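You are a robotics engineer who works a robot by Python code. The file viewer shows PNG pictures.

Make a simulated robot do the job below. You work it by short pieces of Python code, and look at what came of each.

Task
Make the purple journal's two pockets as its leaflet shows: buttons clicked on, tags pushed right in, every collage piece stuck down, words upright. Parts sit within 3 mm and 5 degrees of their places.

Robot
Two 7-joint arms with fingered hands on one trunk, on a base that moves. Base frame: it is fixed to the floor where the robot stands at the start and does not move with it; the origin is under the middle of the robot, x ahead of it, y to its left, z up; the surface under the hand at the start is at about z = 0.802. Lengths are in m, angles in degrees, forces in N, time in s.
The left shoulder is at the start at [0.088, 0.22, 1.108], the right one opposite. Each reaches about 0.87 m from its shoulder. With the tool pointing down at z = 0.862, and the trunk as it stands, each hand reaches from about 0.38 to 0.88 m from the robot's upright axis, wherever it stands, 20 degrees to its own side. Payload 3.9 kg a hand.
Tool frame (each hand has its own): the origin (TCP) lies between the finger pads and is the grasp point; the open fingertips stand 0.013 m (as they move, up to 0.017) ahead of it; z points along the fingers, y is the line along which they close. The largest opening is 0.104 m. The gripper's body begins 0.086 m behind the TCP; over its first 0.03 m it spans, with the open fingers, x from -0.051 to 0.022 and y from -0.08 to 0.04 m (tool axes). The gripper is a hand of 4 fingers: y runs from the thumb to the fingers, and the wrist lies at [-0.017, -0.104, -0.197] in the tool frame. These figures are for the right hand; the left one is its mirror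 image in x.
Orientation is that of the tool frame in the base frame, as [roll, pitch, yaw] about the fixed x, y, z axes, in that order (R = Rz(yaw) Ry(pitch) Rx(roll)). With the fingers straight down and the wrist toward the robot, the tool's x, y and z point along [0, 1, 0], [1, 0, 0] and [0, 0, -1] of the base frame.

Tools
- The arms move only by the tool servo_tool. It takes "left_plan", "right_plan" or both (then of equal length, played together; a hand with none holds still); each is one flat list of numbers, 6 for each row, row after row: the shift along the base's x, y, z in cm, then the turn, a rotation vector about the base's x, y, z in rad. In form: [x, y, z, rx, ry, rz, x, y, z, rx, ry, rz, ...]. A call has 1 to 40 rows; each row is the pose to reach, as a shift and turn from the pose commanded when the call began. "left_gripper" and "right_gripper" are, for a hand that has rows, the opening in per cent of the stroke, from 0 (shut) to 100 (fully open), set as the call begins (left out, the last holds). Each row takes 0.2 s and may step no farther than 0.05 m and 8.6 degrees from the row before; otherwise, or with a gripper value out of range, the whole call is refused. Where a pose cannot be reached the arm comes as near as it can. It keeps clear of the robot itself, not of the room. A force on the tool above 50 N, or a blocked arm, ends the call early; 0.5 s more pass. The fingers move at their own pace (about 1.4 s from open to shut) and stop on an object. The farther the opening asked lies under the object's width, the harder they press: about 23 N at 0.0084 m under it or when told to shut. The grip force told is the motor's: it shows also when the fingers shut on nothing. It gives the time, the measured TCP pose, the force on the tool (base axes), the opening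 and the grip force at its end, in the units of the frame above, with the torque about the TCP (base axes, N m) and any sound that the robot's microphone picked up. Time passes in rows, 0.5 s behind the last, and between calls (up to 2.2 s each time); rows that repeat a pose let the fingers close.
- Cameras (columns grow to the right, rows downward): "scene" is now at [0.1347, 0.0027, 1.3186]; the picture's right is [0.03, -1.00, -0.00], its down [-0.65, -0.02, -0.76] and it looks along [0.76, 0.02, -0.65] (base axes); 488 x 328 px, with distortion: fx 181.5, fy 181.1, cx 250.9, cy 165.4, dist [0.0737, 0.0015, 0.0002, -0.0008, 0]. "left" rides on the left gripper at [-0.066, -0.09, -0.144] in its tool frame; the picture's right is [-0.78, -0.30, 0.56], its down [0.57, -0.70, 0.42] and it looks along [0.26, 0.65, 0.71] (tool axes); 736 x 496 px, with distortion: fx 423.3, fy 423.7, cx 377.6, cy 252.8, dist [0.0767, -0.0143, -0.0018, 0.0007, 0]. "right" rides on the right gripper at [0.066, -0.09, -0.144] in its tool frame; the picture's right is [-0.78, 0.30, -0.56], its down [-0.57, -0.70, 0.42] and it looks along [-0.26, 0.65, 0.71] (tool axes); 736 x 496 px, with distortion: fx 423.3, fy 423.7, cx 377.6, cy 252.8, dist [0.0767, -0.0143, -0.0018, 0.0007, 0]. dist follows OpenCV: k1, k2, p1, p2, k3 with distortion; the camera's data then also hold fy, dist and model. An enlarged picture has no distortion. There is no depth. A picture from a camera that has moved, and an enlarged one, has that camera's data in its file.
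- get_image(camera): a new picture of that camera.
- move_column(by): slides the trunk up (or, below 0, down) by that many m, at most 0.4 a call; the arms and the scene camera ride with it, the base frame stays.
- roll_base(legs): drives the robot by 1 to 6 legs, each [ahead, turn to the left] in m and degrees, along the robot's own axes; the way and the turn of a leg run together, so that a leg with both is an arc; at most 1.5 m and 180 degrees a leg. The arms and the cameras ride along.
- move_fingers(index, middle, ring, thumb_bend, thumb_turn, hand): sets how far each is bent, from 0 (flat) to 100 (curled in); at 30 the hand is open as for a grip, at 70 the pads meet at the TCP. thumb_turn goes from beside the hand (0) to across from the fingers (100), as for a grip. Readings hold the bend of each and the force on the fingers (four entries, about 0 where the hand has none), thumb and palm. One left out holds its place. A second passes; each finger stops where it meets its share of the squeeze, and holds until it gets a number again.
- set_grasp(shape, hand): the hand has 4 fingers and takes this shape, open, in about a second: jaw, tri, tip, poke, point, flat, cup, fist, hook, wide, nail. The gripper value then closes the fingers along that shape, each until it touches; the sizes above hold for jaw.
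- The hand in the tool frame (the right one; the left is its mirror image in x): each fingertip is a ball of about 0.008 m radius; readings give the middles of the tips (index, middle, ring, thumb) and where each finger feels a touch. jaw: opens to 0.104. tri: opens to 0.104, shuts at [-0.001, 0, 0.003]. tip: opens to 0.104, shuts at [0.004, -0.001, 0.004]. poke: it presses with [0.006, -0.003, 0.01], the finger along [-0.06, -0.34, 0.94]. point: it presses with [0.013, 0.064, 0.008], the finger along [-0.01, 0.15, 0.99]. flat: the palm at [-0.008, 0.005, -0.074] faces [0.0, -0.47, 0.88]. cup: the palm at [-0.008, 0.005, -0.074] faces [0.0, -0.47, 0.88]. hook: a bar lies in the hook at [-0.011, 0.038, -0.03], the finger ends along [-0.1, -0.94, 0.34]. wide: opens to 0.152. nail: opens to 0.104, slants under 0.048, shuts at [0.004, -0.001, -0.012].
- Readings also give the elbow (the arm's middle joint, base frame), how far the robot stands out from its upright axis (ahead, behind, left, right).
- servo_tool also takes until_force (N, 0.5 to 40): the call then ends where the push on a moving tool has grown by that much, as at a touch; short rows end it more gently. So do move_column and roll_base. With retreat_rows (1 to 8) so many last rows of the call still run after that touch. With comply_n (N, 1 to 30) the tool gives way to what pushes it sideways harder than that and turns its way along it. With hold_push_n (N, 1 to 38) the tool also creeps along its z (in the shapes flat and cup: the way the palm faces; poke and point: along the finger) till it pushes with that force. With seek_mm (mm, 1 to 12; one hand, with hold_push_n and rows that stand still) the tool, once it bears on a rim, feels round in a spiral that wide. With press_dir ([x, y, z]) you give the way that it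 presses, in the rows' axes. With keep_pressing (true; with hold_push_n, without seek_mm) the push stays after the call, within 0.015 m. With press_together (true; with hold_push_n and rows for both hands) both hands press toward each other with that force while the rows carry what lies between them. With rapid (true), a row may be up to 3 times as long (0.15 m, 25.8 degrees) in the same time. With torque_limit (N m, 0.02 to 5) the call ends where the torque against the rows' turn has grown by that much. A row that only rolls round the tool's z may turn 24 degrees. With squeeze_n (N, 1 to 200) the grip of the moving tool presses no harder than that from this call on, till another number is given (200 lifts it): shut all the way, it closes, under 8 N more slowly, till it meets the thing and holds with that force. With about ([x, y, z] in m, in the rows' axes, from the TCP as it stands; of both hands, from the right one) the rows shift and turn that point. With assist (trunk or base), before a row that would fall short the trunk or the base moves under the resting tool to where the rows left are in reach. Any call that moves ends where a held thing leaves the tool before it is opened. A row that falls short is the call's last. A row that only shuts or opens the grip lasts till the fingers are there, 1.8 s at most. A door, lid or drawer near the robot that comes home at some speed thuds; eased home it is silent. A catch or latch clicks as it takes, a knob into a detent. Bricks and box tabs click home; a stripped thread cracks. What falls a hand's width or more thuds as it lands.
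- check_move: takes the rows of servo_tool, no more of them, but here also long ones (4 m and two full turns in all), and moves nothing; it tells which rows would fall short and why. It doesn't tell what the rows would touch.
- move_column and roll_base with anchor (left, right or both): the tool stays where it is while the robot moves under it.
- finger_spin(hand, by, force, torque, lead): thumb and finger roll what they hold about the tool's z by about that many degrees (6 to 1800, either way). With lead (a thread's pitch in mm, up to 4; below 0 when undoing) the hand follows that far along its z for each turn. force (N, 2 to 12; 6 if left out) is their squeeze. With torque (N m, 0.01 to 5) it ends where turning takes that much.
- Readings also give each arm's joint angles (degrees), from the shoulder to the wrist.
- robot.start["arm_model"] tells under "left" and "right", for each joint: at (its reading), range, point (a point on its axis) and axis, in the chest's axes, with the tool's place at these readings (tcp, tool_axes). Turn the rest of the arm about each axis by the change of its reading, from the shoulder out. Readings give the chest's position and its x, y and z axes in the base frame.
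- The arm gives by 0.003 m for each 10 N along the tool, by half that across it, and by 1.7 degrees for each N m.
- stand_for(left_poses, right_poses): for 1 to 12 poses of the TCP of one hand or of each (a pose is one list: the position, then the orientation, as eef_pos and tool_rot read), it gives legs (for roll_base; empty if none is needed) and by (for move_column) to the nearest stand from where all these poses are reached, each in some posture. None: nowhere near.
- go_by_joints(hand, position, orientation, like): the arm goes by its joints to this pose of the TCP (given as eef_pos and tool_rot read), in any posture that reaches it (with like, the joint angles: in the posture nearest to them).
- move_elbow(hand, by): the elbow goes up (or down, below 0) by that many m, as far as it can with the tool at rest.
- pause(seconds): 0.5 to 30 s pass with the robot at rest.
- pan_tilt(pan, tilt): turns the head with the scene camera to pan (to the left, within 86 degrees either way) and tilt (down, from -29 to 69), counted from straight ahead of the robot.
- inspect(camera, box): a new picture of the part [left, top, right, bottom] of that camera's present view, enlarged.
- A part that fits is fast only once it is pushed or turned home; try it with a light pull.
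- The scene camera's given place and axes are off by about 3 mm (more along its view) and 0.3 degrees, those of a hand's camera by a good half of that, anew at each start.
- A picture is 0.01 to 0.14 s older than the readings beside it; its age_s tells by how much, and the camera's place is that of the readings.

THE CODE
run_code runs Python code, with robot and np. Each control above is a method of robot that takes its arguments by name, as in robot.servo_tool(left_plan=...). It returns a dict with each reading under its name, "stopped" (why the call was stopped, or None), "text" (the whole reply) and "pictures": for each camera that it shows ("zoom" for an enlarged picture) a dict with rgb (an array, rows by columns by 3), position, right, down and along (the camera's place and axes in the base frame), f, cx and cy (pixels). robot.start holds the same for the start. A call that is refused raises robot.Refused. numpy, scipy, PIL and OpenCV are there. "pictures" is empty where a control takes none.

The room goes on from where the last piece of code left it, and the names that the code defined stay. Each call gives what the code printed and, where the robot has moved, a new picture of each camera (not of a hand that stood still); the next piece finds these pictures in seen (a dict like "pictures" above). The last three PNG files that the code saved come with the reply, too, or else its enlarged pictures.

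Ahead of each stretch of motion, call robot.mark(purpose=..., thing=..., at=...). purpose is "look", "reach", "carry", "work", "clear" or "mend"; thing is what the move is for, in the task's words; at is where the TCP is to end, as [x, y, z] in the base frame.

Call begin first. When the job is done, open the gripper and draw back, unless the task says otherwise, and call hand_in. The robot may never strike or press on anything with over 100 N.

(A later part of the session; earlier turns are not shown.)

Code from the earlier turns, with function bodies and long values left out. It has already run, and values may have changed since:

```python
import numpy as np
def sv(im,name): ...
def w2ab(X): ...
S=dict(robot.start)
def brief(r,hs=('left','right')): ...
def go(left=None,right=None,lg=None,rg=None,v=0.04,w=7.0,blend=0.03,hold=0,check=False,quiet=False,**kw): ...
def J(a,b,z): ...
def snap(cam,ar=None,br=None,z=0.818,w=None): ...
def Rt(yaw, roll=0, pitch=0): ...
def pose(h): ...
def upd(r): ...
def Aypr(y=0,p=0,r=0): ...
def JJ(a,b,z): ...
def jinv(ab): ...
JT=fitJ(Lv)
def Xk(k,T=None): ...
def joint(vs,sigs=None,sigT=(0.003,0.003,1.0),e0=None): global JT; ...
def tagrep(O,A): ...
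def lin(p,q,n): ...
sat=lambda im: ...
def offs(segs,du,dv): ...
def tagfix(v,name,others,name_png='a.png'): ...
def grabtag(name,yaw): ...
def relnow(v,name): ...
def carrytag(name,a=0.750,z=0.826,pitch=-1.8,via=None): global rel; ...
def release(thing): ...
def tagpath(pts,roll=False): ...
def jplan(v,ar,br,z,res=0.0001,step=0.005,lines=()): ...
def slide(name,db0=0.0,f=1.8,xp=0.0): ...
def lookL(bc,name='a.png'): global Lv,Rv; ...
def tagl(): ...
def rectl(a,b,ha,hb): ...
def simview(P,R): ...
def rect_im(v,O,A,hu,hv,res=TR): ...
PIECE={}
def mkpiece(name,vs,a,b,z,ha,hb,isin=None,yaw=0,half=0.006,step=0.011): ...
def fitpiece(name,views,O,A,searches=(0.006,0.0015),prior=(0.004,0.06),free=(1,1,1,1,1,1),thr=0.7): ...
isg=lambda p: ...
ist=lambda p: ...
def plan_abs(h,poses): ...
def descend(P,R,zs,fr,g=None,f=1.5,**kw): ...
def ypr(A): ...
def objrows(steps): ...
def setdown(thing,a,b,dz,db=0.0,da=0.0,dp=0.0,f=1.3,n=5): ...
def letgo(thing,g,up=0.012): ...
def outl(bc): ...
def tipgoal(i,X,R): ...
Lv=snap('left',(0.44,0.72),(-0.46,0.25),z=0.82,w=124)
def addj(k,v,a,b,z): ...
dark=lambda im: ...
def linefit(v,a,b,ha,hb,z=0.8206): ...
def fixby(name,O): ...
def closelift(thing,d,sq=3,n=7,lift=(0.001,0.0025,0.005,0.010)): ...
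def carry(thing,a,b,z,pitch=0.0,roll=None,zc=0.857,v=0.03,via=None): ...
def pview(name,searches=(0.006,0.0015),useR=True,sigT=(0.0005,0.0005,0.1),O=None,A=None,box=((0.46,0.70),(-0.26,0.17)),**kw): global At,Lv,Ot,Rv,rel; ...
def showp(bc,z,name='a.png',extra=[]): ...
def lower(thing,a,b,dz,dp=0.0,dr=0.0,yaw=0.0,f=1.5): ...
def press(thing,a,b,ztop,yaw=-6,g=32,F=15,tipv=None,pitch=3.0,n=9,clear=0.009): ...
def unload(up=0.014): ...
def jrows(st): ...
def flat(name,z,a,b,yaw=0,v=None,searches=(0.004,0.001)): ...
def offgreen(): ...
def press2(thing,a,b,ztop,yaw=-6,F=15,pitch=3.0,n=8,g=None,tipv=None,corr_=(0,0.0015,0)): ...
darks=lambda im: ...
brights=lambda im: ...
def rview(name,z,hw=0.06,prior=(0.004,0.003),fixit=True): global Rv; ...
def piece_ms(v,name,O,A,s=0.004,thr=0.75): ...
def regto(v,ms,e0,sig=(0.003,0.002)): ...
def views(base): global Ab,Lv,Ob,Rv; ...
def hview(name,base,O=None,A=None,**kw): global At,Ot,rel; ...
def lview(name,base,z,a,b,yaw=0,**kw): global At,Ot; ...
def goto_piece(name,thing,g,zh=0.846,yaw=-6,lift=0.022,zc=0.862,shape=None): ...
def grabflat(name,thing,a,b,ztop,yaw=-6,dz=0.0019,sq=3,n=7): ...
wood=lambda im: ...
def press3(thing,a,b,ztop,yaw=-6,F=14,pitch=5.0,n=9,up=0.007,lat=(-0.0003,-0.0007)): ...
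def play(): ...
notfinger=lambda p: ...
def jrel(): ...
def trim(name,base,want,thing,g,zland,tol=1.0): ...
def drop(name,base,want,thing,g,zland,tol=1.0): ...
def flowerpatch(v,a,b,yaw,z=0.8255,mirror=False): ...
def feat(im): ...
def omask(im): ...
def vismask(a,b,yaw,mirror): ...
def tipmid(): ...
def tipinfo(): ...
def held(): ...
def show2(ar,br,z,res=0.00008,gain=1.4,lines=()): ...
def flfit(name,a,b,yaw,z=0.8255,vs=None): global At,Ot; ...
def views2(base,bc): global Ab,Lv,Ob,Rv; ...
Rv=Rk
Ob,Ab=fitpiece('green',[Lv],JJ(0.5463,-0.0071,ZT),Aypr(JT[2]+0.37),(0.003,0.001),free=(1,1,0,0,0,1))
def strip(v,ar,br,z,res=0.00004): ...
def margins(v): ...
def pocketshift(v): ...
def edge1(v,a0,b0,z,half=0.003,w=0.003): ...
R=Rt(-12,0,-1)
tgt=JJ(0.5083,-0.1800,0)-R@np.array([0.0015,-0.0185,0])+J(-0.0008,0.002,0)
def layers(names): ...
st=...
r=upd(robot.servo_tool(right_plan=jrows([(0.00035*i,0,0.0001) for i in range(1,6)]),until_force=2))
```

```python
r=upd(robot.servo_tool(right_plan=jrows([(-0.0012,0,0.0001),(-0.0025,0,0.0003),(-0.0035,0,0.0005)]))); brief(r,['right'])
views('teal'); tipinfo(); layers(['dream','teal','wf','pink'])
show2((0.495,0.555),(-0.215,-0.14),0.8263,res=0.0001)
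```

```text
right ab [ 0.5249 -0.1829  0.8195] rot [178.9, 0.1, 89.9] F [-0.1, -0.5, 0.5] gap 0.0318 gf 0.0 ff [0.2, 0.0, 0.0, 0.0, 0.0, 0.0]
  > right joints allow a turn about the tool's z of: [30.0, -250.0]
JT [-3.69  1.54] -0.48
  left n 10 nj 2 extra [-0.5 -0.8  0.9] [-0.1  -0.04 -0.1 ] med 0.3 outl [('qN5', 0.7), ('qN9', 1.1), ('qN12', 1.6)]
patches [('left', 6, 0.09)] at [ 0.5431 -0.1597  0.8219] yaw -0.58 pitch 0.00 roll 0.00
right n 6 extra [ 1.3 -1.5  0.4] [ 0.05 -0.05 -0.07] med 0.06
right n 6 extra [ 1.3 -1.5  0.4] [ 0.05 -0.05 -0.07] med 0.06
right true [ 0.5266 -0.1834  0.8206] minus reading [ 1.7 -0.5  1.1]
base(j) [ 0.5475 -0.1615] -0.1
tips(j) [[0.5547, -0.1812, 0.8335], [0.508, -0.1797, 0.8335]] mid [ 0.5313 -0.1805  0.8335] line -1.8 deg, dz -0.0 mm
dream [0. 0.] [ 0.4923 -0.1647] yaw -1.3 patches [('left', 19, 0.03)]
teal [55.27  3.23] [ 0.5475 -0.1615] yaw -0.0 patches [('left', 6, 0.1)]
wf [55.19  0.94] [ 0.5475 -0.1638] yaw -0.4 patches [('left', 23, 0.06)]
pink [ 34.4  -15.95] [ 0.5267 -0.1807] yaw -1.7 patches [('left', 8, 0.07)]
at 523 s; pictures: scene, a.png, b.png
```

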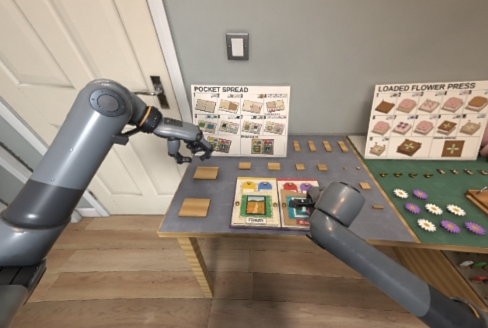

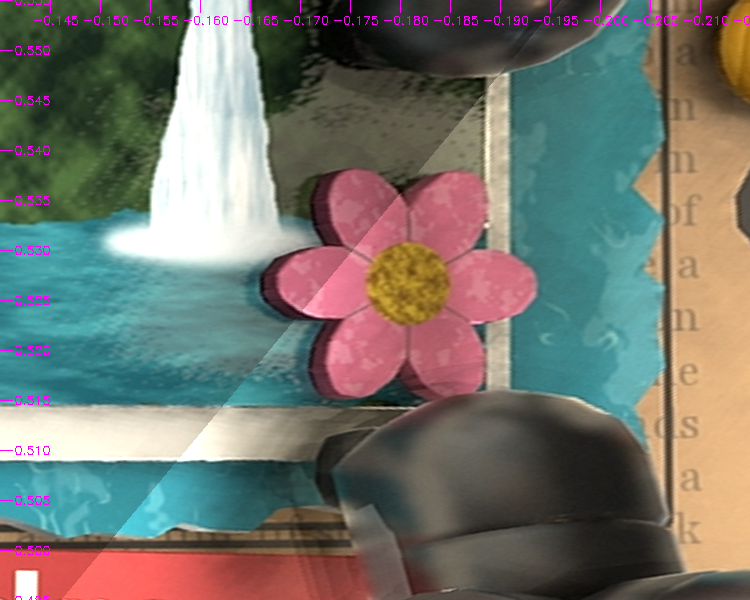

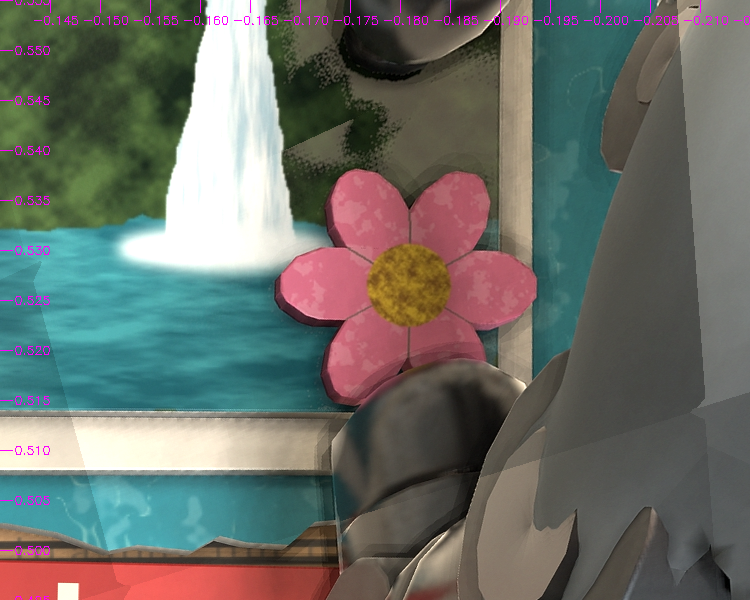

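```python
robot.mark(purpose='mend',thing='pink flower',at=list(pose('right')[0]+J(-0.02,0,0.024)))
r=upd(robot.servo_tool(right_plan=jrows([(-0.0005,0,0.004),(-0.002,0,0.013),(-0.008,0,0.023),(-0.016,0,0.027)]))); brief(r,['right'])
r=upd(robot.set_grasp(shape='tip',hand='right'))
R=Rt(-12,0,0); IDXv=np.array([0.0107,0.0240,0.013]); tgt=JJ(0.5267,-0.1807,0.8263+0.0035)-R@IDXv+J(0,0.001,-0.001)
P0,R0=pose('right'); ps=[(P0+(tgt-P0)*k+J(0,0,dz),R) for k,dz in ((0.3,0.001),(0.6,0.002),(0.85,0.002),(1,0.002),(1,0.001),(1,0))]
r=upd(robot.servo_tool(right_plan=plan_abs('right',ps),right_gripper=32)); brief(r,['right']); print(S['right_fingertips'])
views('teal'); tipinfo()
show2((0.495,0.555),(-0.215,-0.14),0.8263,res=0.0001)
```

```text
right ab [ 0.5112 -0.1832  0.8461] rot [178.9, 0.1, 89.8] F [0.1, 0.4, 0.2] gap 0.0324 gf 0.0 ff [0.0, 0.0, 0.0, 0.0, 0.0, 0.1]
  > right joints allow a turn about the tool's z of: [20.0, -260.0]
right ab [ 0.4955 -0.1821  0.8438] rot [180.0, 0.0, 89.8] F [0.9, 0.6, -0.1] gap 0.0332 gf 0.0 ff [0.0, 0.1, 0.1, 0.1, 0.1, 0.1]
  > right joints allow a turn about the tool's z of: [20.0, -260.0]
[[0.0088, 0.0208, 0.0046], [-0.0115, -0.0046, -0.0456], [-0.0303, -0.0066, -0.0541], [0.0003, -0.0252, 0.0026]]
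JT [-3.91  1.23] -0.46
  left n 12 nj 2 extra [-0.5 -1.2  0.4] [-0.1  -0.04 -0.11] med 0.39 outl [('qN0', 0.6), ('qN9', 1.1), ('qN11', 2.2), ('qN12', 1.6)]
patches [('left', 6, 0.07)] at [ 0.5426 -0.1601  0.8219] yaw -0.78 pitch 0.00 roll 0.00
right n 6 extra [ 1.1  0.9 -0.1] [ 0.01 -0.02 -0.03] med 0.03
right n 6 extra [ 1.1  0.9 -0.1] [ 0.01 -0.02 -0.03] med 0.04
right true [ 0.4949 -0.1833  0.8441] minus reading [-0.6 -1.2  0.3]
base(j) [ 0.5471 -0.1616] -0.32
tips(j) [[0.5218, -0.1807, 0.8395], [0.475, -0.1798, 0.8415]] mid [ 0.4984 -0.1803  0.8405] line -1.0 deg, dz -2.0 mm
at 527 s; pictures: scene, right, a.png, b.png
```

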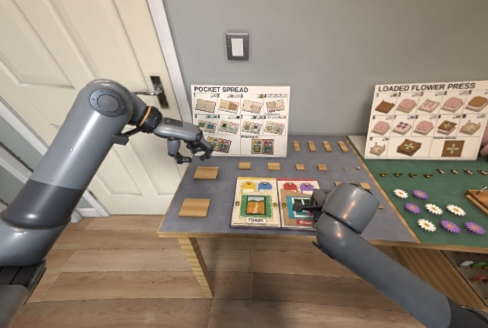

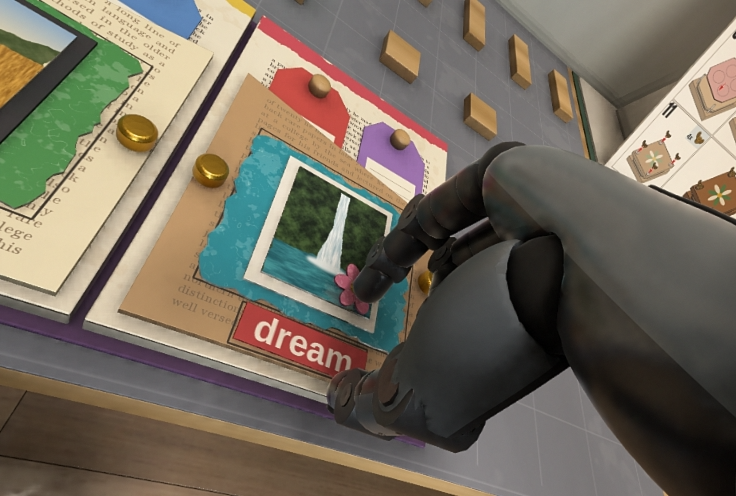

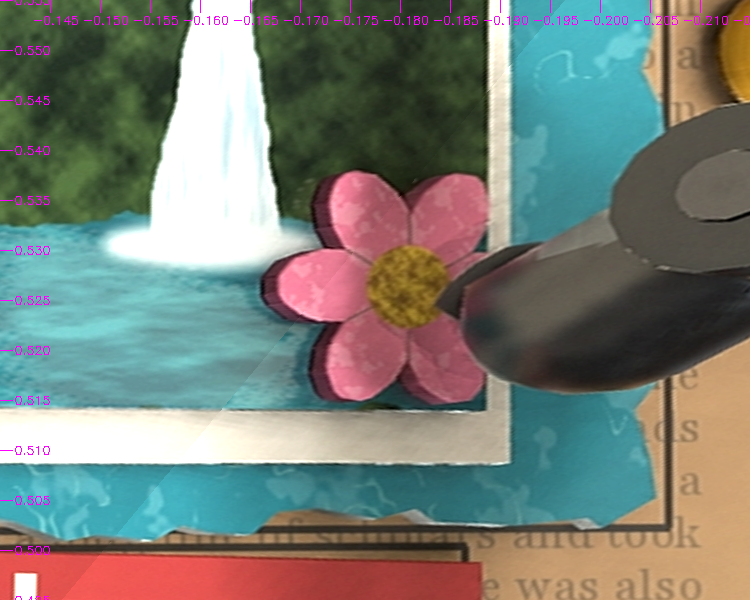

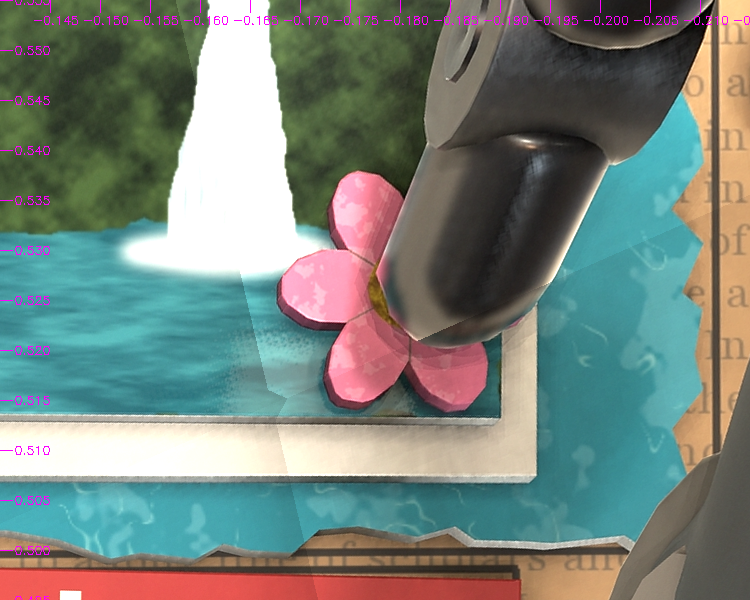

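```python
robot.mark(purpose='mend',thing='pink flower',at=list(pose('right')[0]+J(0.003,-0.001,-0.005)))
r=upd(robot.servo_tool(right_plan=jrows([(0.0018,-0.0006,-0.001),(0.003,-0.001,-0.0022)]))); brief(r,['right'])
st=[(-0.0003*k,-0.0005*k,0) for k in np.clip((np.arange(11)-2)/3,0,1)]
r=upd(robot.servo_tool(right_plan=jrows(st),hold_push_n=18)); brief(r,['right']); print(S['right_mean force'],S['right_fingertips']); print([l for l in S['text'].split('\n') if 'sound' in l.lower() or 'heard' in l.lower()])
views('teal'); tipinfo()
show2((0.495,0.555),(-0.215,-0.14),0.8263,res=0.0001)
```

```text
right ab [ 0.4968 -0.1838  0.841 ] rot [-179.9, 0.0, 89.8] F [0.7, -0.4, -0.1] gap 0.0331 gf 0.1 ff [0.1, 0.0, 0.1, 0.1, 0.0, 0.0]
  > right joints allow a turn about the tool's z of: [20.0, -260.0]
right ab [ 0.4987 -0.1836  0.8365] rot [178.4, -0.7, 89.8] F [1.5, -1.5, 17.8] gap 0.0325 gf 0.0 ff [18.0, 0.1, 0.0, 0.0, 0.1, 0.1]
  > right_touch: [[0.0111, 0.0249, 0.0135], -, -, -]
  > right joints allow a turn about the tool's z of: [30.0, -260.0]
[1.03, -1.58, 18.13] [[0.0096, 0.0225, 0.0041], [-0.0115, -0.0046, -0.0456], [-0.0303, -0.0066, -0.0541], [0.0003, -0.0252, 0.0026]]
[]
JT [-3.9   1.57] -0.46
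  left n 8 nj 1 extra [ 0.9 -2.4  1.8] [-0.1  -0.05 -0.1 ] med 0.24 outl [('qN0', 0.6), ('qN9', 1.0)]
patches [('left', 6, 0.09)] at [ 0.5426 -0.1593  0.8219] yaw -0.82 pitch 0.00 roll 0.00
right n 6 extra [ 1.5 -0.3 -0.9] [-0.    0.01  0.02] med 0.03
right n 6 extra [ 1.6 -0.2 -0.9] [-0.    0.01  0.01] med 0.03
right true [ 0.4985 -0.1844  0.8381] minus reading [-0.2 -0.8  1.6]
base(j) [ 0.5472 -0.1611] -0.35
tips(j) [[0.5273, -0.1817, 0.8348], [0.4787, -0.1812, 0.8348]] mid [ 0.503  -0.1815  0.8348] line -0.5 deg, dz -0.0 mm
at 531 s; pictures: scene, right, a.png, b.png
```

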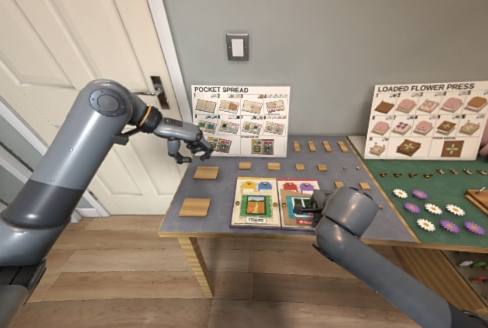

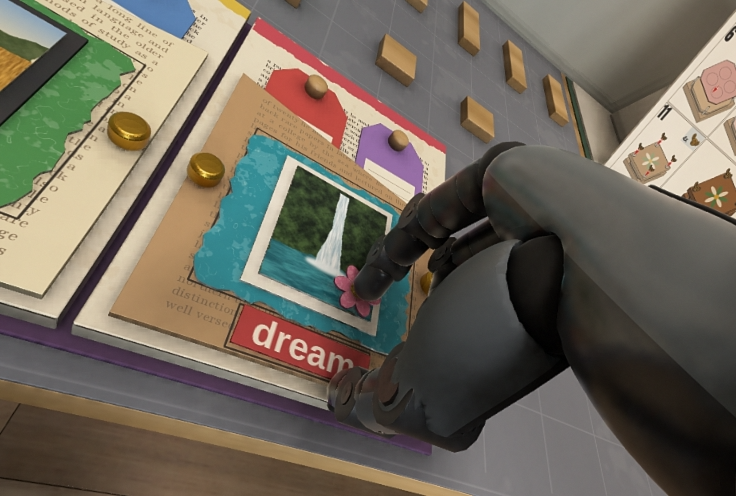

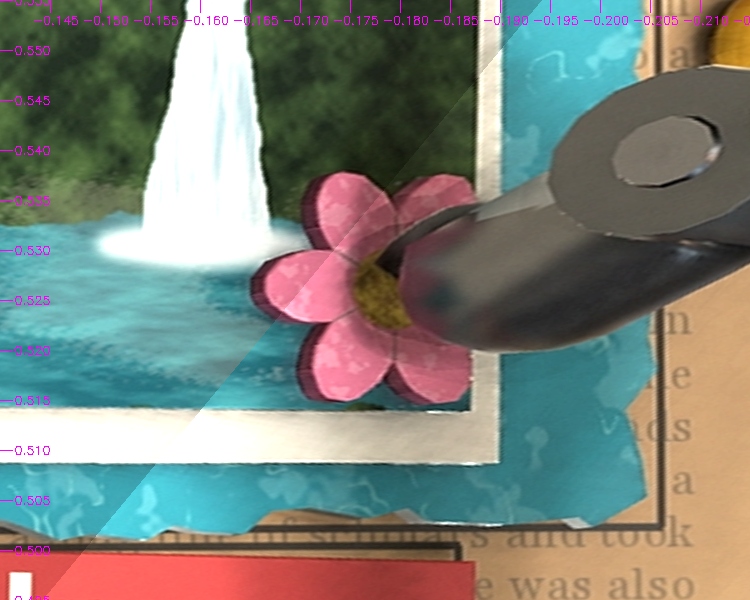

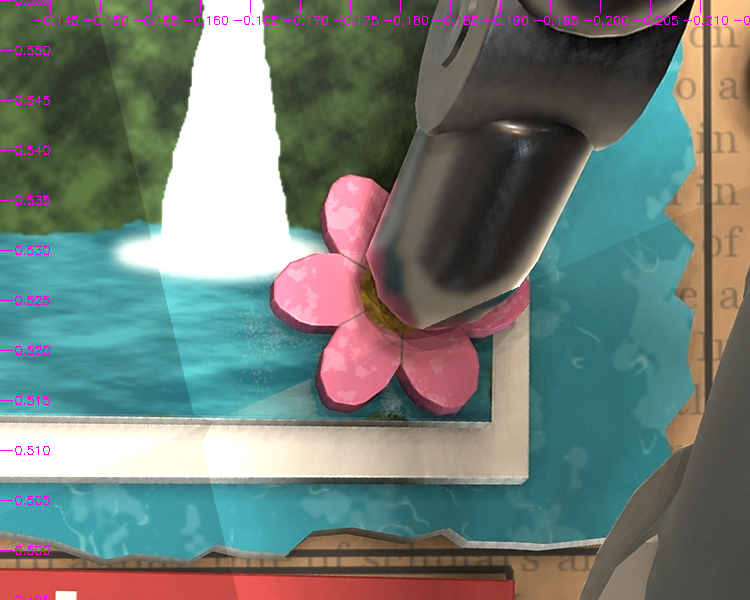

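```python
robot.mark(purpose='work',thing='pink flower',at=list(pose('right')[0]+J(0.075,0,0)))
r=upd(robot.servo_tool(right_plan=[0,0,0.5,0,0,0, 0,0,1.2,0,0,0, 0,0,2.0,0,0,0]))
NAILt=np.array([0.003,-0.0295,0.0131]); R=Rt(-8,0,-3); tgt=JJ(0.5465,-0.1803,0.8243+0.003)-R@NAILt+J(0,0.0012,-0.0008)
P0,R0=pose('right')
go(right=[((P0+tgt)/2+J(0,0,0.007),Rt(-10,0,-1.5)),(tgt+J(0.003,0,0.008),R),(tgt,R)],v=0.025,blend=0.012)
views('teal'); tipinfo(); P0,R0=pose('right'); print('nail',np.round(jinv(w2ab(P0+R0@NAILt)),4)); layers(['dream','teal','wf','pink']); pocketshift(Lv)
show2((0.505,0.565),(-0.215,-0.14),0.8263,res=0.0001)
```

```text
right ab [ 0.5698 -0.1825  0.8388] rot [177.2, 0.3, 93.6] F [-0.5, -0.4, -0.7] gap 0.0326 gf 0.0 ff [0.0, 0.0, 0.1, 0.0, 0.1, 0.1]
  > right joints allow a turn about the tool's z of: [40.0, -240.0]
JT [-3.78 -0.02] -0.46
  left n 11 nj 2 extra [-0.2 -1.6  0.7] [-0.1  -0.04 -0.11] med 0.46 outl [('qN4', 0.8), ('qN5', 0.8), ('qN8', 1.6), ('qN9', 1.6), ('qN12', 0.7)]
patches [('left', 6, 0.03)] at [ 0.5416 -0.1608  0.8219] yaw -0.84 pitch 0.00 roll 0.00
right n 6 extra [ 2.7  0.1 -0.6] [-0.    0.01  0.01] med 0.04
right n 6 extra [ 2.7  0.1 -0.6] [-0.01  0.02  0.02] med 0.04
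right true [ 0.5698 -0.1845  0.8407] minus reading [-0.  -2.   1.9]
base(j) [ 0.546  -0.1611] -0.38
tips(j) [[0.5996, -0.179, 0.8378], [0.5496, -0.1809, 0.8369]] mid [ 0.5746 -0.1799  0.8374] line 2.1 deg, dz 1.0 mm
nail [ 0.5462 -0.1777  0.8262]
dream [0. 0.] [ 0.4906 -0.1641] yaw -1.6 patches [('left', 19, 0.05)]
teal [55.48  3.11] [ 0.546 -0.161] yaw -0.3 patches [('left', 6, 0.05)]
wf [55.51  0.6 ] [ 0.5461 -0.1635] yaw -0.7 patches [('left', 29, 0.05)]
pink [ 34.53 -16.31] [ 0.5251 -0.1805] yaw -1.9 patches [('left', 8, 0.08)]
page [(0.668, -0.105, -1.5, -0.20000000298023224), (0.668, -0.16, -1.7999999523162842, -0.25999999046325684), (0.668, -0.215, -2.009999990463257, -0.20999999344348907), (0.641, -0.107, -1.3899999856948853, -0.18000000715255737)]
pocket [(0.491, -0.207, -0.3700000047683716, -1.0700000524520874), (0.49, -0.118, -0.019999999552965164, -0.9100000262260437), (0.607, -0.118, -0.20000000298023224, -1.149999976158142), (0.601, -0.15, -0.30000001192092896, -1.1299999952316284)]
pocket rel page [ 1.4 -0.9]
at 534 s; pictures: scene, right, a.png, b.png
```

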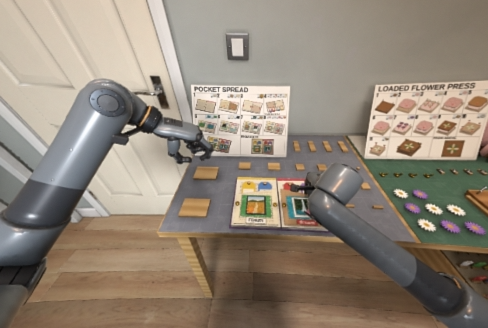

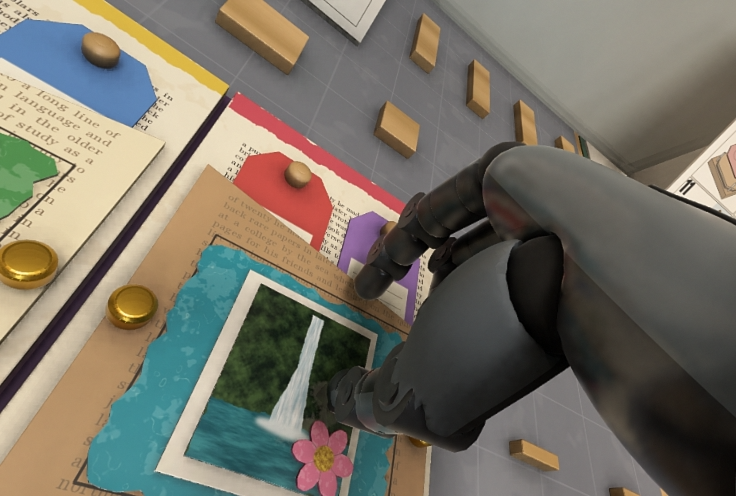

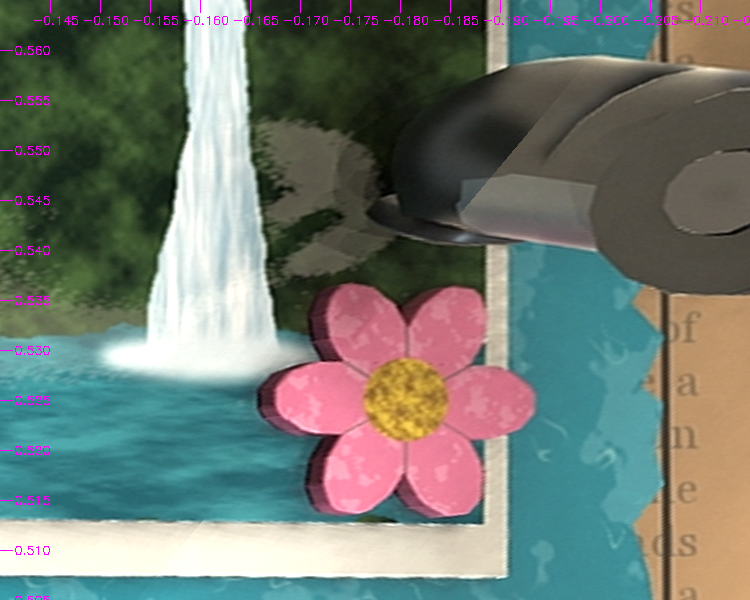

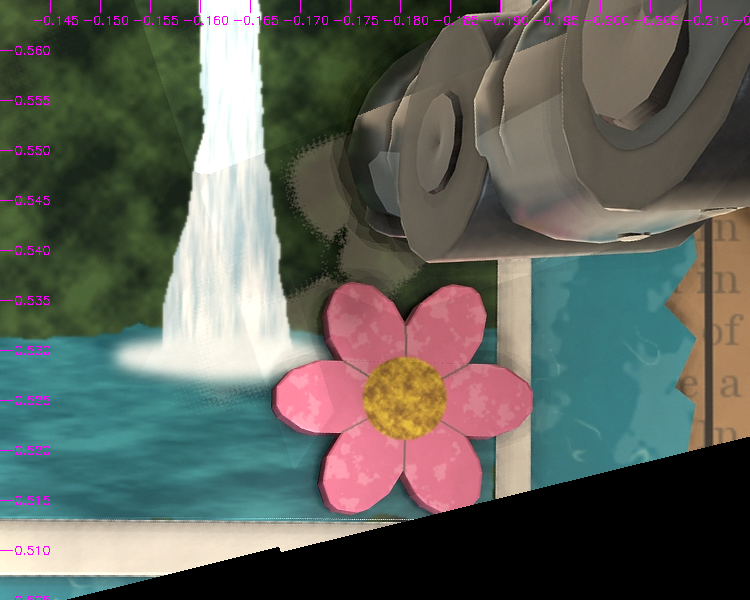

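```python
def chk(names,nail=True,ar=(0.505,0.565),br=(-0.215,-0.14),base='teal',pk=True):
    import io,contextlib
    with contextlib.redirect_stdout(io.StringIO()): views(base)
    P0,R0=pose('right'); print('nail',np.round(jinv(w2ab(P0+R0@NAILt)),4)); layers(names)
    if pk:
        buf=io.StringIO()
        with contextlib.redirect_stdout(buf): pocketshift(Lv)
        print(buf.getvalue().strip().split('\n')[-1])
    show2(ar,br,0.8263,res=0.0001)
st=[(-0.001,-0.0006,-0.0005),(-0.002,-0.0012,-0.001),(-0.003,-0.0015,-0.0012)]+[(-0.003-0.0004*i,-0.0015,-0.0012) for i in range(1,6)]
r=upd(robot.servo_tool(right_plan=jrows(st),until_force=1.5)); brief(r,['right'])
chk(['dream','teal','wf','pink'])
```

```text
right ab [ 0.5639 -0.1865  0.839 ] rot [177.2, 0.2, 93.6] F [0.6, -0.2, -1.0] gap 0.0326 gf 0.0 ff [0.0, 0.0, 0.0, 0.0, 0.1, 0.1]
  > right joints allow a turn about the tool's z of: [40.0, -240.0]
nail [ 0.5409 -0.1803  0.8254]
dream [0. 0.] [ 0.4906 -0.1641] yaw -1.7 patches [('left', 19, 0.05)]
teal [55.48  3.09] [ 0.5461 -0.161 ] yaw -0.3 patches [('left', 6, 0.05)]
wf [55.51  0.59] [ 0.5461 -0.1635] yaw -0.7 patches [('left', 30, 0.04)]
pink [ 34.51 -16.28] [ 0.5251 -0.1803] yaw -1.9 patches [('left', 9, 0.07)]
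pocket rel page [ 1.33 -0.76]
at 535 s; pictures: scene, right, a.png, b.png
```

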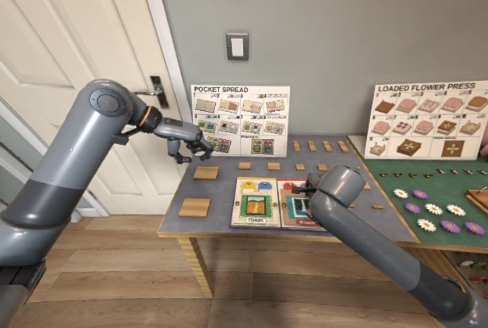

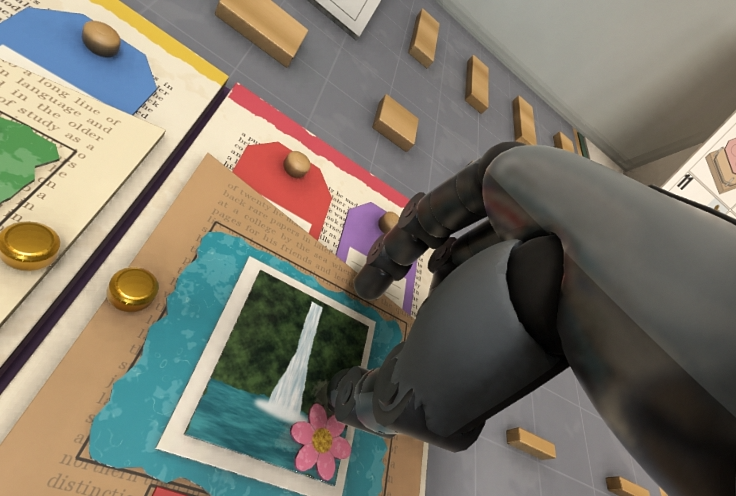

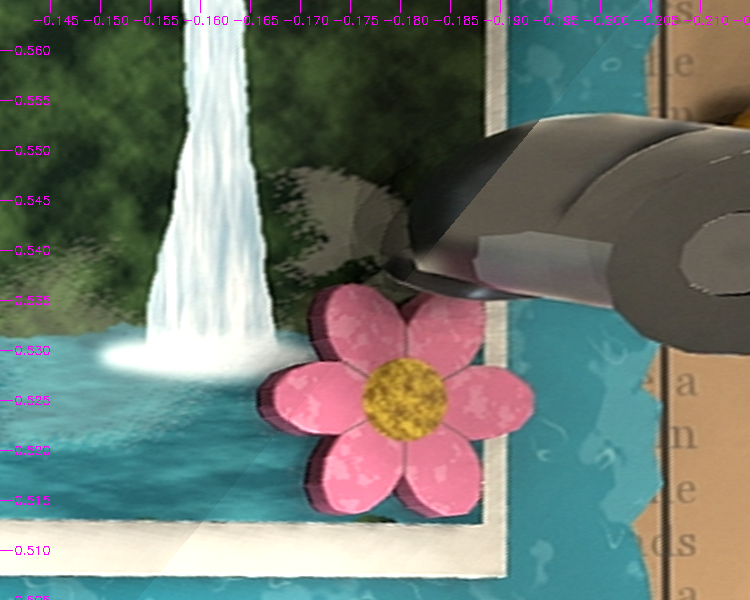

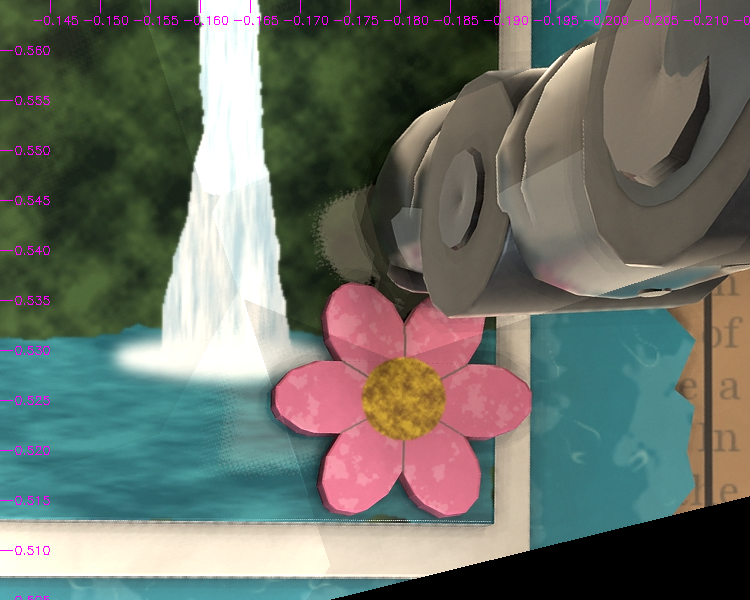

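```python
st=[(-0.0002,0,-0.0004),(-0.0005,0,-0.0006)]+[(-0.0005-0.00035*i,0,-0.0006) for i in range(1,5)]
r=upd(robot.servo_tool(right_plan=jrows(st),until_force=1.8)); brief(r,['right'])
chk(['dream','teal','wf','pink'])
```

```text
right ab [ 0.5651 -0.1845  0.8373] rot [177.3, 0.3, 93.6] F [0.3, 0.4, 0.4] gap 0.0326 gf 0.1 ff [0.0, 0.0, 0.1, 0.0, 0.3, 0.0]
  > right_touch: [-, -, -, [0.0047, -0.0305, 0.0121]]
  > right joints allow a turn about the tool's z of: [40.0, -240.0]
nail [ 0.5399 -0.1803  0.8255]
dream [0. 0.] [ 0.4904 -0.1641] yaw -1.6 patches [('left', 19, 0.06)]
teal [55.51  3.12] [ 0.5459 -0.161 ] yaw -0.3 patches [('left', 6, 0.04)]
wf [55.54  0.58] [ 0.546  -0.1635] yaw -0.7 patches [('left', 30, 0.05)]
pink [ 34.52 -16.28] [ 0.5249 -0.1804] yaw -1.9 patches [('left', 9, 0.07)]
pocket rel page [ 1.29 -0.78]
at 537 s; pictures: scene, a.png, b.png
```

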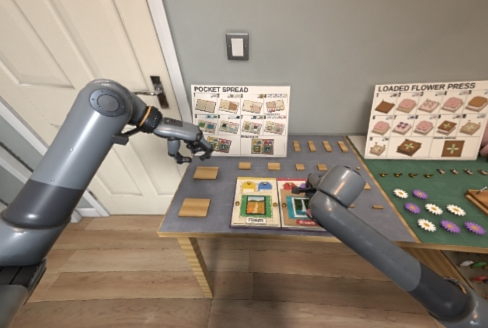

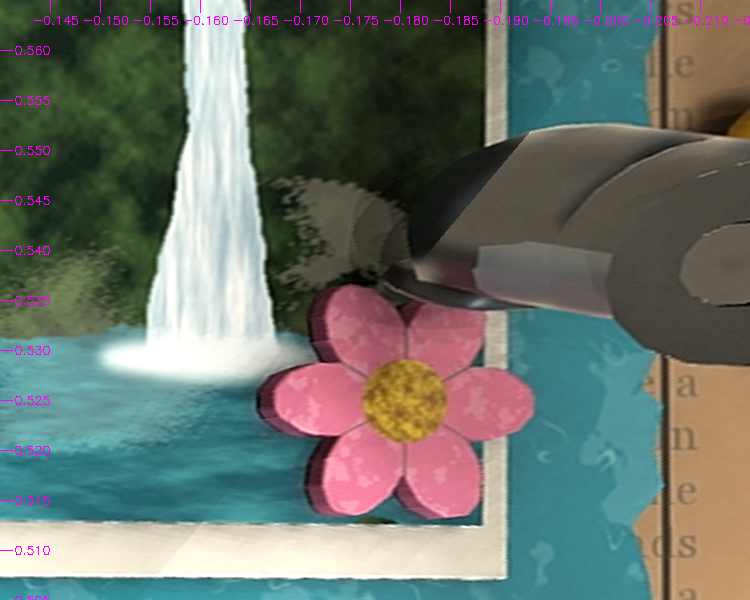

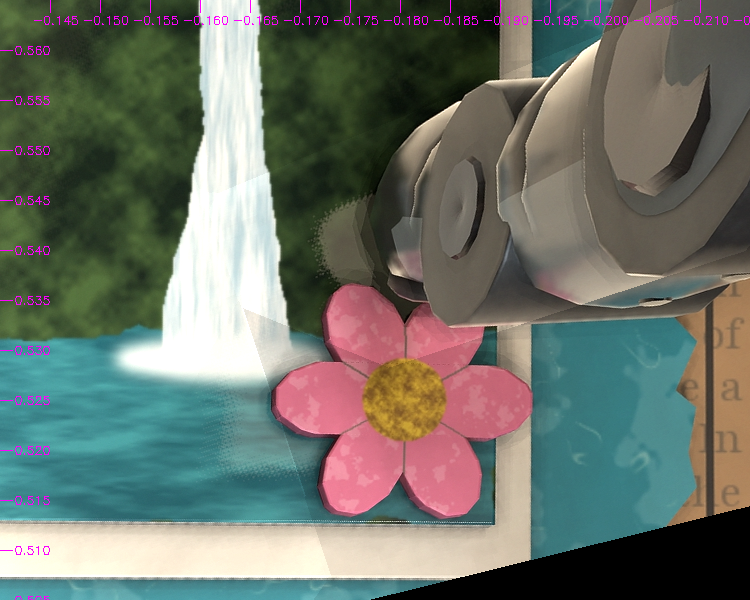

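```python
st=[(-0.0003*i,0,-0.0001) for i in range(1,4)]
r=upd(robot.servo_tool(right_plan=jrows(st))); brief(r,['right'])
chk(['dream','teal','wf','pink'])
```

```text
right ab [ 0.5627 -0.1865  0.8373] rot [177.2, 0.3, 93.6] F [0.0, 0.1, 1.0] gap 0.0325 gf 0.0 ff [0.1, 0.0, 0.0, 0.0, 0.6, 0.0]
  > right_touch: [-, -, -, [0.0034, -0.0307, 0.0121]]
  > right joints allow a turn about the tool's z of: [40.0, -240.0]
nail [ 0.5392 -0.1811  0.8254]
dream [0. 0.] [ 0.4905 -0.1642] yaw -1.7 patches [('left', 19, 0.05)]
teal [55.42  3.03] [ 0.5459 -0.1612] yaw -0.4 patches [('left', 6, 0.07)]
wf [55.43  0.58] [ 0.5459 -0.1636] yaw -0.8 patches [('left', 30, 0.04)]
pink [ 34.43 -16.18] [ 0.5249 -0.1804] yaw -2.0 patches [('left', 9, 0.08)]
pocket rel page [ 0.99 -0.8 ]
at 537 s; pictures: scene, a.png, b.png
```

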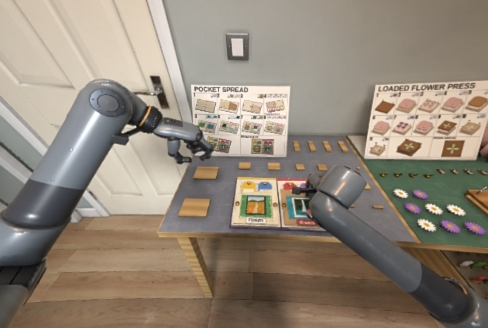

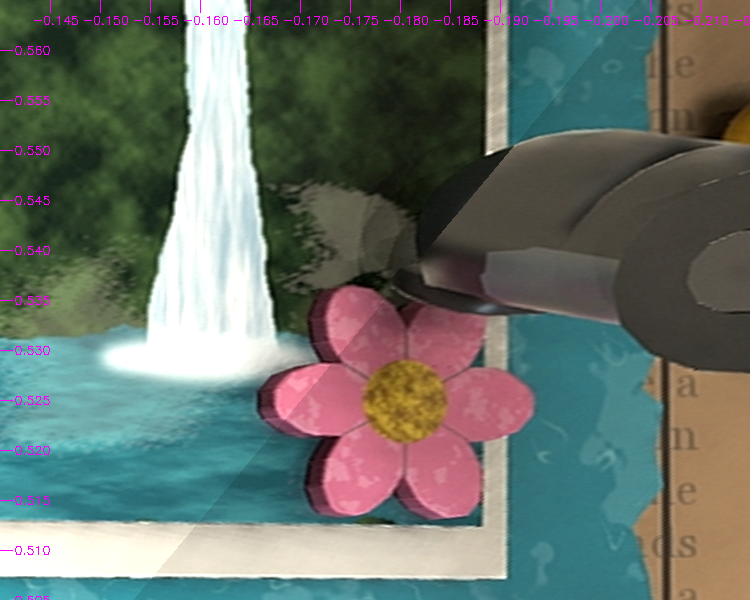

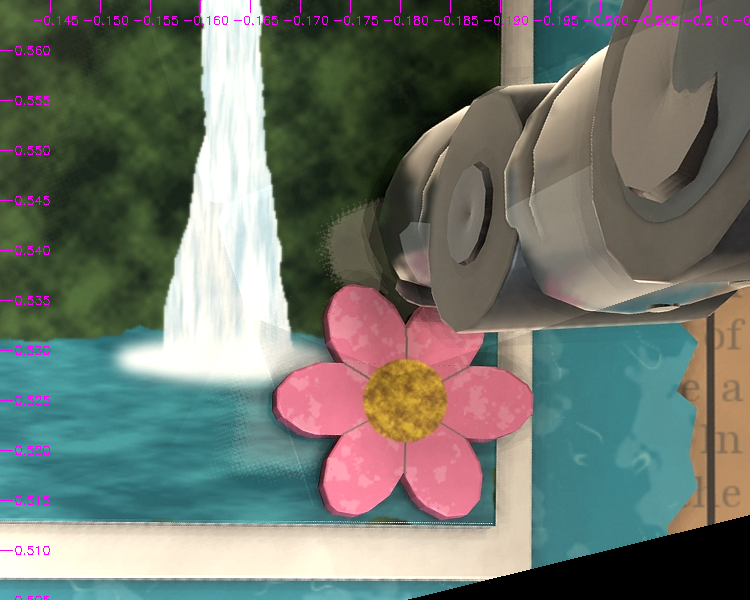

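```python
def press4(thing,a,b,ztop,yaw=-12,F=18,zc=0.851,n=8):
    R=Rt(yaw,0,0); tipv=np.array([0.0103,0.0228,0.0133]); tgt=JJ(a,b,ztop+0.003)-R@tipv+J(-0.0005,0.0008,-0.001); P0,R0=pose('right')
    robot.mark(purpose='mend',thing=thing,at=list(tgt+J(0,0,-0.003)))
    d=tgt-P0; d[2]=0; L=np.linalg.norm(d); d/=L; A0=P0+min(0.012,L/4)*d; A0[2]=max(zc,P0[2]); A1=tgt-min(0.008,L/4)*d; A1[2]=zc
    go(right=[(A0,R0),(A1,R),(tgt+J(0,0,0.002),R),(tgt,R)],v=0.025,blend=0.012)
    st=[(-0.0003*k,-0.0005*k,0) for k in np.clip((np.arange(n)-2)/3,0,1)]
    r=upd(robot.servo_tool(right_plan=jrows(st),hold_push_n=F)); brief(r,['right']); print(S['right_mean force'])
def liftoff():
    upd(robot.servo_tool(right_plan=[0,0,0.5,0,0,0, 0,0,1.2,0,0,0, 0,0,2.1,0,0,0]))
robot.mark(purpose='clear',thing='pink flower',at=list(pose('right')[0]+J(0.004,0,0.012)))
r=upd(robot.servo_tool(right_plan=jrows([(0.002,0,0),(0.004,0,0.0006),(0.0045,0,0.005),(0.003,0,0.012)])))
press4('dream label',0.4905,-0.1642,0.8218)
views('teal'); tipinfo(); layers(['dream','teal','wf','pink'])
show2((0.47,0.53),(-0.205,-0.125),0.8218,res=0.0001)
```

```text
right ab [ 0.4589 -0.1659  0.8363] rot [179.8, 0.1, 89.9] F [-0.3, -0.2, -1.1] gap 0.0326 gf 0.1 ff [0.2, 0.0, 0.0, 0.1, 0.0, 0.0]
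  > right joints allow a turn about the tool's z of: [20.0, -270.0]
right ab [ 0.4585 -0.1672  0.8327] rot [178.2, -0.5, 89.9] F [-0.3, -1.9, 17.4] gap 0.0328 gf 0.1 ff [17.8, 0.1, 0.0, 0.1, 0.1, 0.0]
  > right_touch: [[0.0124, 0.0228, 0.0131], -, -, -]
  > right joints allow a turn about the tool's z of: [20.0, -270.0]
[-0.5, -0.77, 17.94]
JT [-4.34  1.24] -0.45
  left n 10 nj 2 extra [-0.2 -1.5  1.2] [-0.1  -0.04 -0.1 ] med 0.33 outl [('qN0', 0.7), ('qN5', 2.4), ('qN9', 1.0)]
patches [('left', 6, 0.08)] at [ 0.5416 -0.1598  0.8219] yaw -0.89 pitch 0.00 roll 0.00
right n 6 extra [ 1.3 -0.8 -0. ] [ 0.01 -0.01 -0.01] med 0.03
right n 6 extra [ 1.3 -0.8 -0. ] [ 0.01 -0.01 -0.01] med 0.03
right true [ 0.4593 -0.1679  0.8338] minus reading [ 0.8 -0.7  1.1]
base(j) [ 0.5465 -0.1614] -0.44
tips(j) [[0.4883, -0.1655, 0.831], [0.4389, -0.1642, 0.8297]] mid [ 0.4636 -0.1649  0.8303] line -1.4 deg, dz 1.3 mm
dream [0. 0.] [ 0.4913 -0.164 ] yaw -1.6 patches [('left', 15, 0.05)]
teal [55.31  2.66] [ 0.5466 -0.1613] yaw -0.4 patches [('left', 6, 0.09)]
wf [55.27  0.39] [ 0.5465 -0.1636] yaw -0.7 patches [('left', 33, 0.06)]
pink [ 34.4  -16.37] [ 0.5257 -0.1803] yaw -1.7 patches [('left', 8, 0.08)]
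at 542 s; pictures: scene, right, a.png, b.png
```

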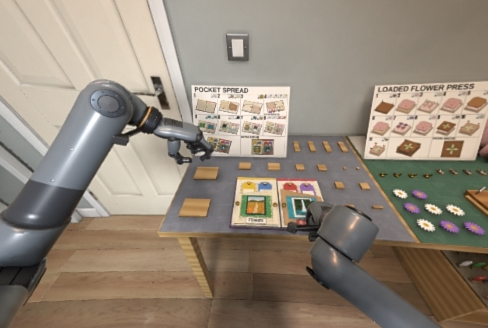

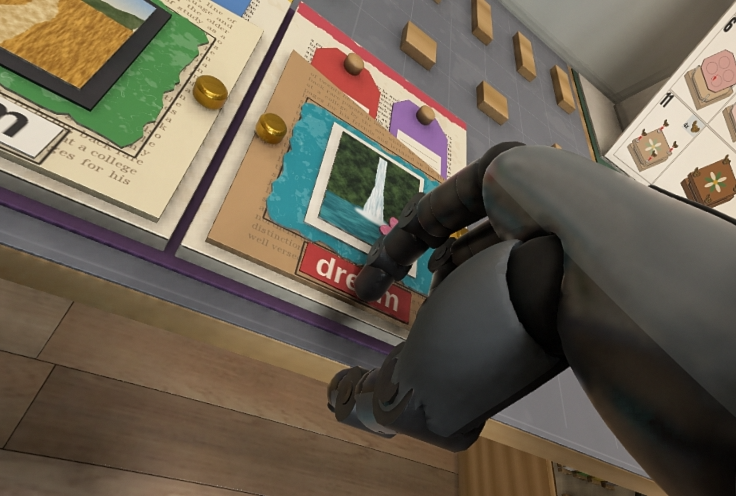

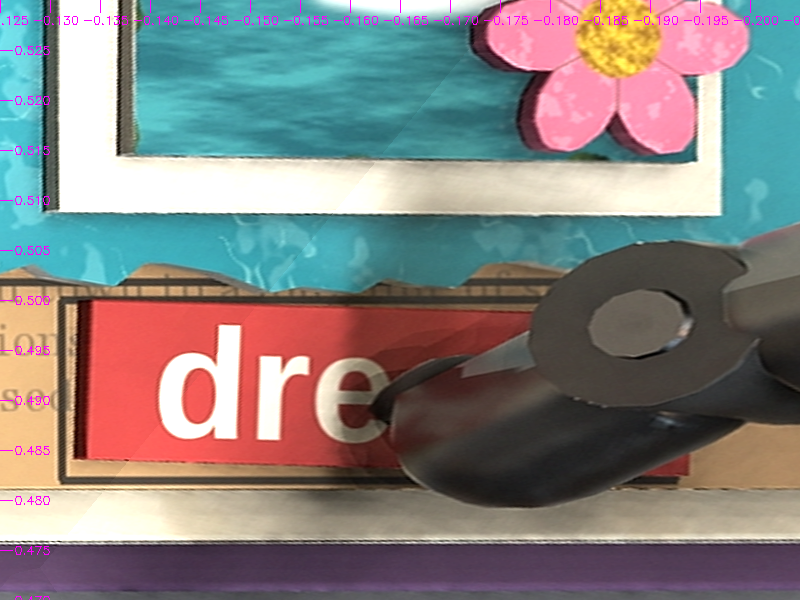

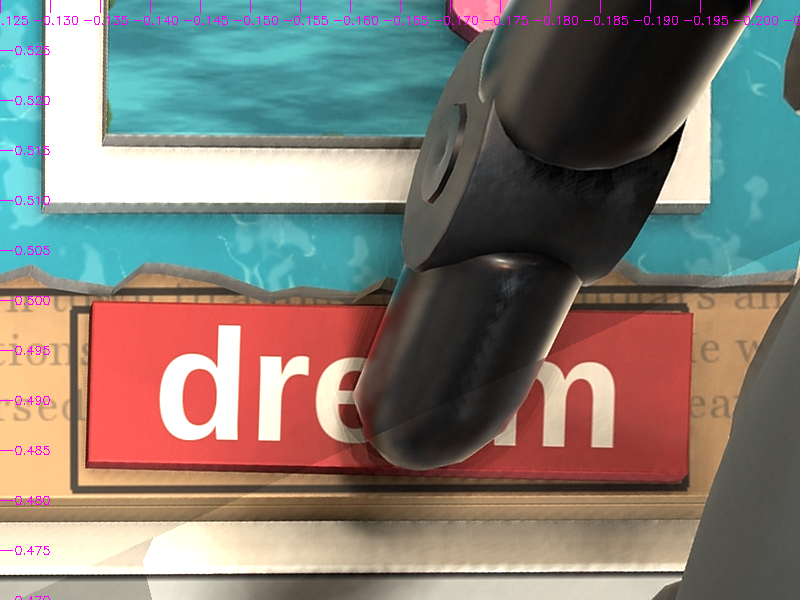

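```python
robot.mark(purpose='clear',thing='dream label',at=list(pose('right')[0]+J(0,0,0.012))); liftoff()
press4('roam label',0.4912,-0.0070,0.8218,yaw=-10)
views('green'); tipinfo(); layers(['roam','green','field','orange'])
sv(np.clip(jplan(Rv,(0.47,0.53),(-0.05,0.035),0.8218,res=0.0001)*1.3,0,255).astype('uint8'),'c.png')
robot.mark(purpose='clear',thing='roam label',at=list(pose('right')[0]+J(0,0,0.012))); liftoff()
o=jinv(w2ab(Ob))
press4('orange flower',o[0]-0.0220+0.0008,o[1]+0.0177,0.8263,yaw=-10)
views('green'); tipinfo(); layers(['roam','green','field'])
show2((0.495,0.555),(-0.03,0.045),0.8263,res=0.0001)
```

```text
right ab [ 0.461  -0.0092  0.8373] rot [-179.8, -0.3, 91.7] F [-0.1, 0.6, 0.2] gap 0.0343 gf 0.0 ff [0.0, 0.0, 0.0, 0.1, 0.0, 0.0]
  > right joints allow a turn about the tool's z of: [0.0, -280.0]
right ab [ 0.4608 -0.009   0.8335] rot [178.6, -1.0, 92.0] F [1.8, -0.5, 18.1] gap 0.0327 gf 0.0 ff [18.4, 0.1, 0.0, 0.1, 0.1, 0.0]
  > right_touch: [[0.0109, 0.0249, 0.0125], -, -, -]
  > right joints allow a turn about the tool's z of: [20.0, -280.0]
[1.05, -0.09, 17.91]
JT [-3.74  0.97] -0.48
  left n 10 nj 2 extra [-0.5  0.   1.2] [-0.11 -0.04 -0.1 ] med 0.25 outl [('qN4', 0.6), ('qN9', 1.4), ('qN12', 1.1)]
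patches [('left', 11, 0.04)] at [ 0.5435 -0.0057  0.8219] yaw -0.25 pitch 0.00 roll 0.00
right n 6 extra [1.5 0.4 0.6] [ 0.   -0.01 -0.01] med 0.03
right n 7 extra [1.5 0.4 0.5] [ 0.01 -0.02 -0.02] med 0.01
right true [ 0.461  -0.0105  0.8338] minus reading [ 0.3 -1.5  0.3]
base(j) [ 0.5466 -0.0069] 0.23
tips(j) [[0.4886, -0.008, 0.8308], [0.4385, -0.0076, 0.8299]] mid [ 0.4636 -0.0078  0.8303] line -0.5 deg, dz 0.9 mm
roam [0. 0.] [ 0.4904 -0.0073] yaw -2.1 patches [('left', 12, 0.04)]
green [56.22  0.39] [ 0.5466 -0.0069] yaw 0.2 patches [('left', 6, 0.04)]
field [57.64  0.65] [ 0.548  -0.0066] yaw -0.3 patches [('left', 19, 0.04)]
orange [34.14 18.33] [0.5245 0.0111] yaw -0.2 patches [('left', 8, 0.05)]
right ab [0.4965 0.0089 0.8399] rot [-179.8, 0.0, 91.5] F [-1.1, 0.2, -0.1] gap 0.0328 gf 0.1 ff [0.1, 0.0, 0.2, 0.0, 0.1, 0.0]
  > right joints allow a turn about the tool's z of: [10.0, -210.0]
right ab [0.4966 0.0079 0.8381] rot [178.8, -0.8, 91.5] F [-0.3, -0.1, 17.7] gap 0.0314 gf 0.1 ff [18.1, 0.1, 0.0, 0.0, 0.0, 0.0]
  > right_touch: [[0.0097, 0.0239, 0.0134], -, -, -]
  > right joints allow a turn about the tool's z of: [10.0, -210.0]
[-0.16, -0.69, 18.45]
JT [-3.61  1.11] -0.51
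  left n 9 nj 2 extra [-0.  -1.9  1.1] [-0.1  -0.04 -0.1 ] med 0.21 outl [('qN4', 0.6), ('qN12', 0.9)]
patches [('left', 8, 0.04)] at [ 0.5435 -0.0055  0.8219] yaw -0.29 pitch 0.00 roll 0.00
right n 4 extra [ 0.8 -0.6  0.7] [ 0. -0.  0.] med 0.02
right n 5 extra [ 0.8 -0.6  0.7] [ 0.   -0.01  0.  ] med 0.02
right true [0.4977 0.0073 0.8383] minus reading [ 1.1 -0.6  0.2]
base(j) [ 0.5465 -0.0069] 0.22
tips(j) [[0.5237, 0.0104, 0.8344], [0.4748, 0.0106, 0.8345]] mid [0.4993 0.0105 0.8344] line -0.2 deg, dz -0.1 mm
roam [0. 0.] [ 0.4903 -0.0074] yaw -2.1 patches [('left', 22, 0.03)]
green [56.09  0.55] [ 0.5464 -0.0069] yaw 0.2 patches [('left', 6, 0.05)]
field [57.51  0.85] [ 0.5478 -0.0066] yaw -0.2 patches [('left', 11, 0.06)]
at 552 s; pictures: scene, right, c.png, a.png, b.png
```

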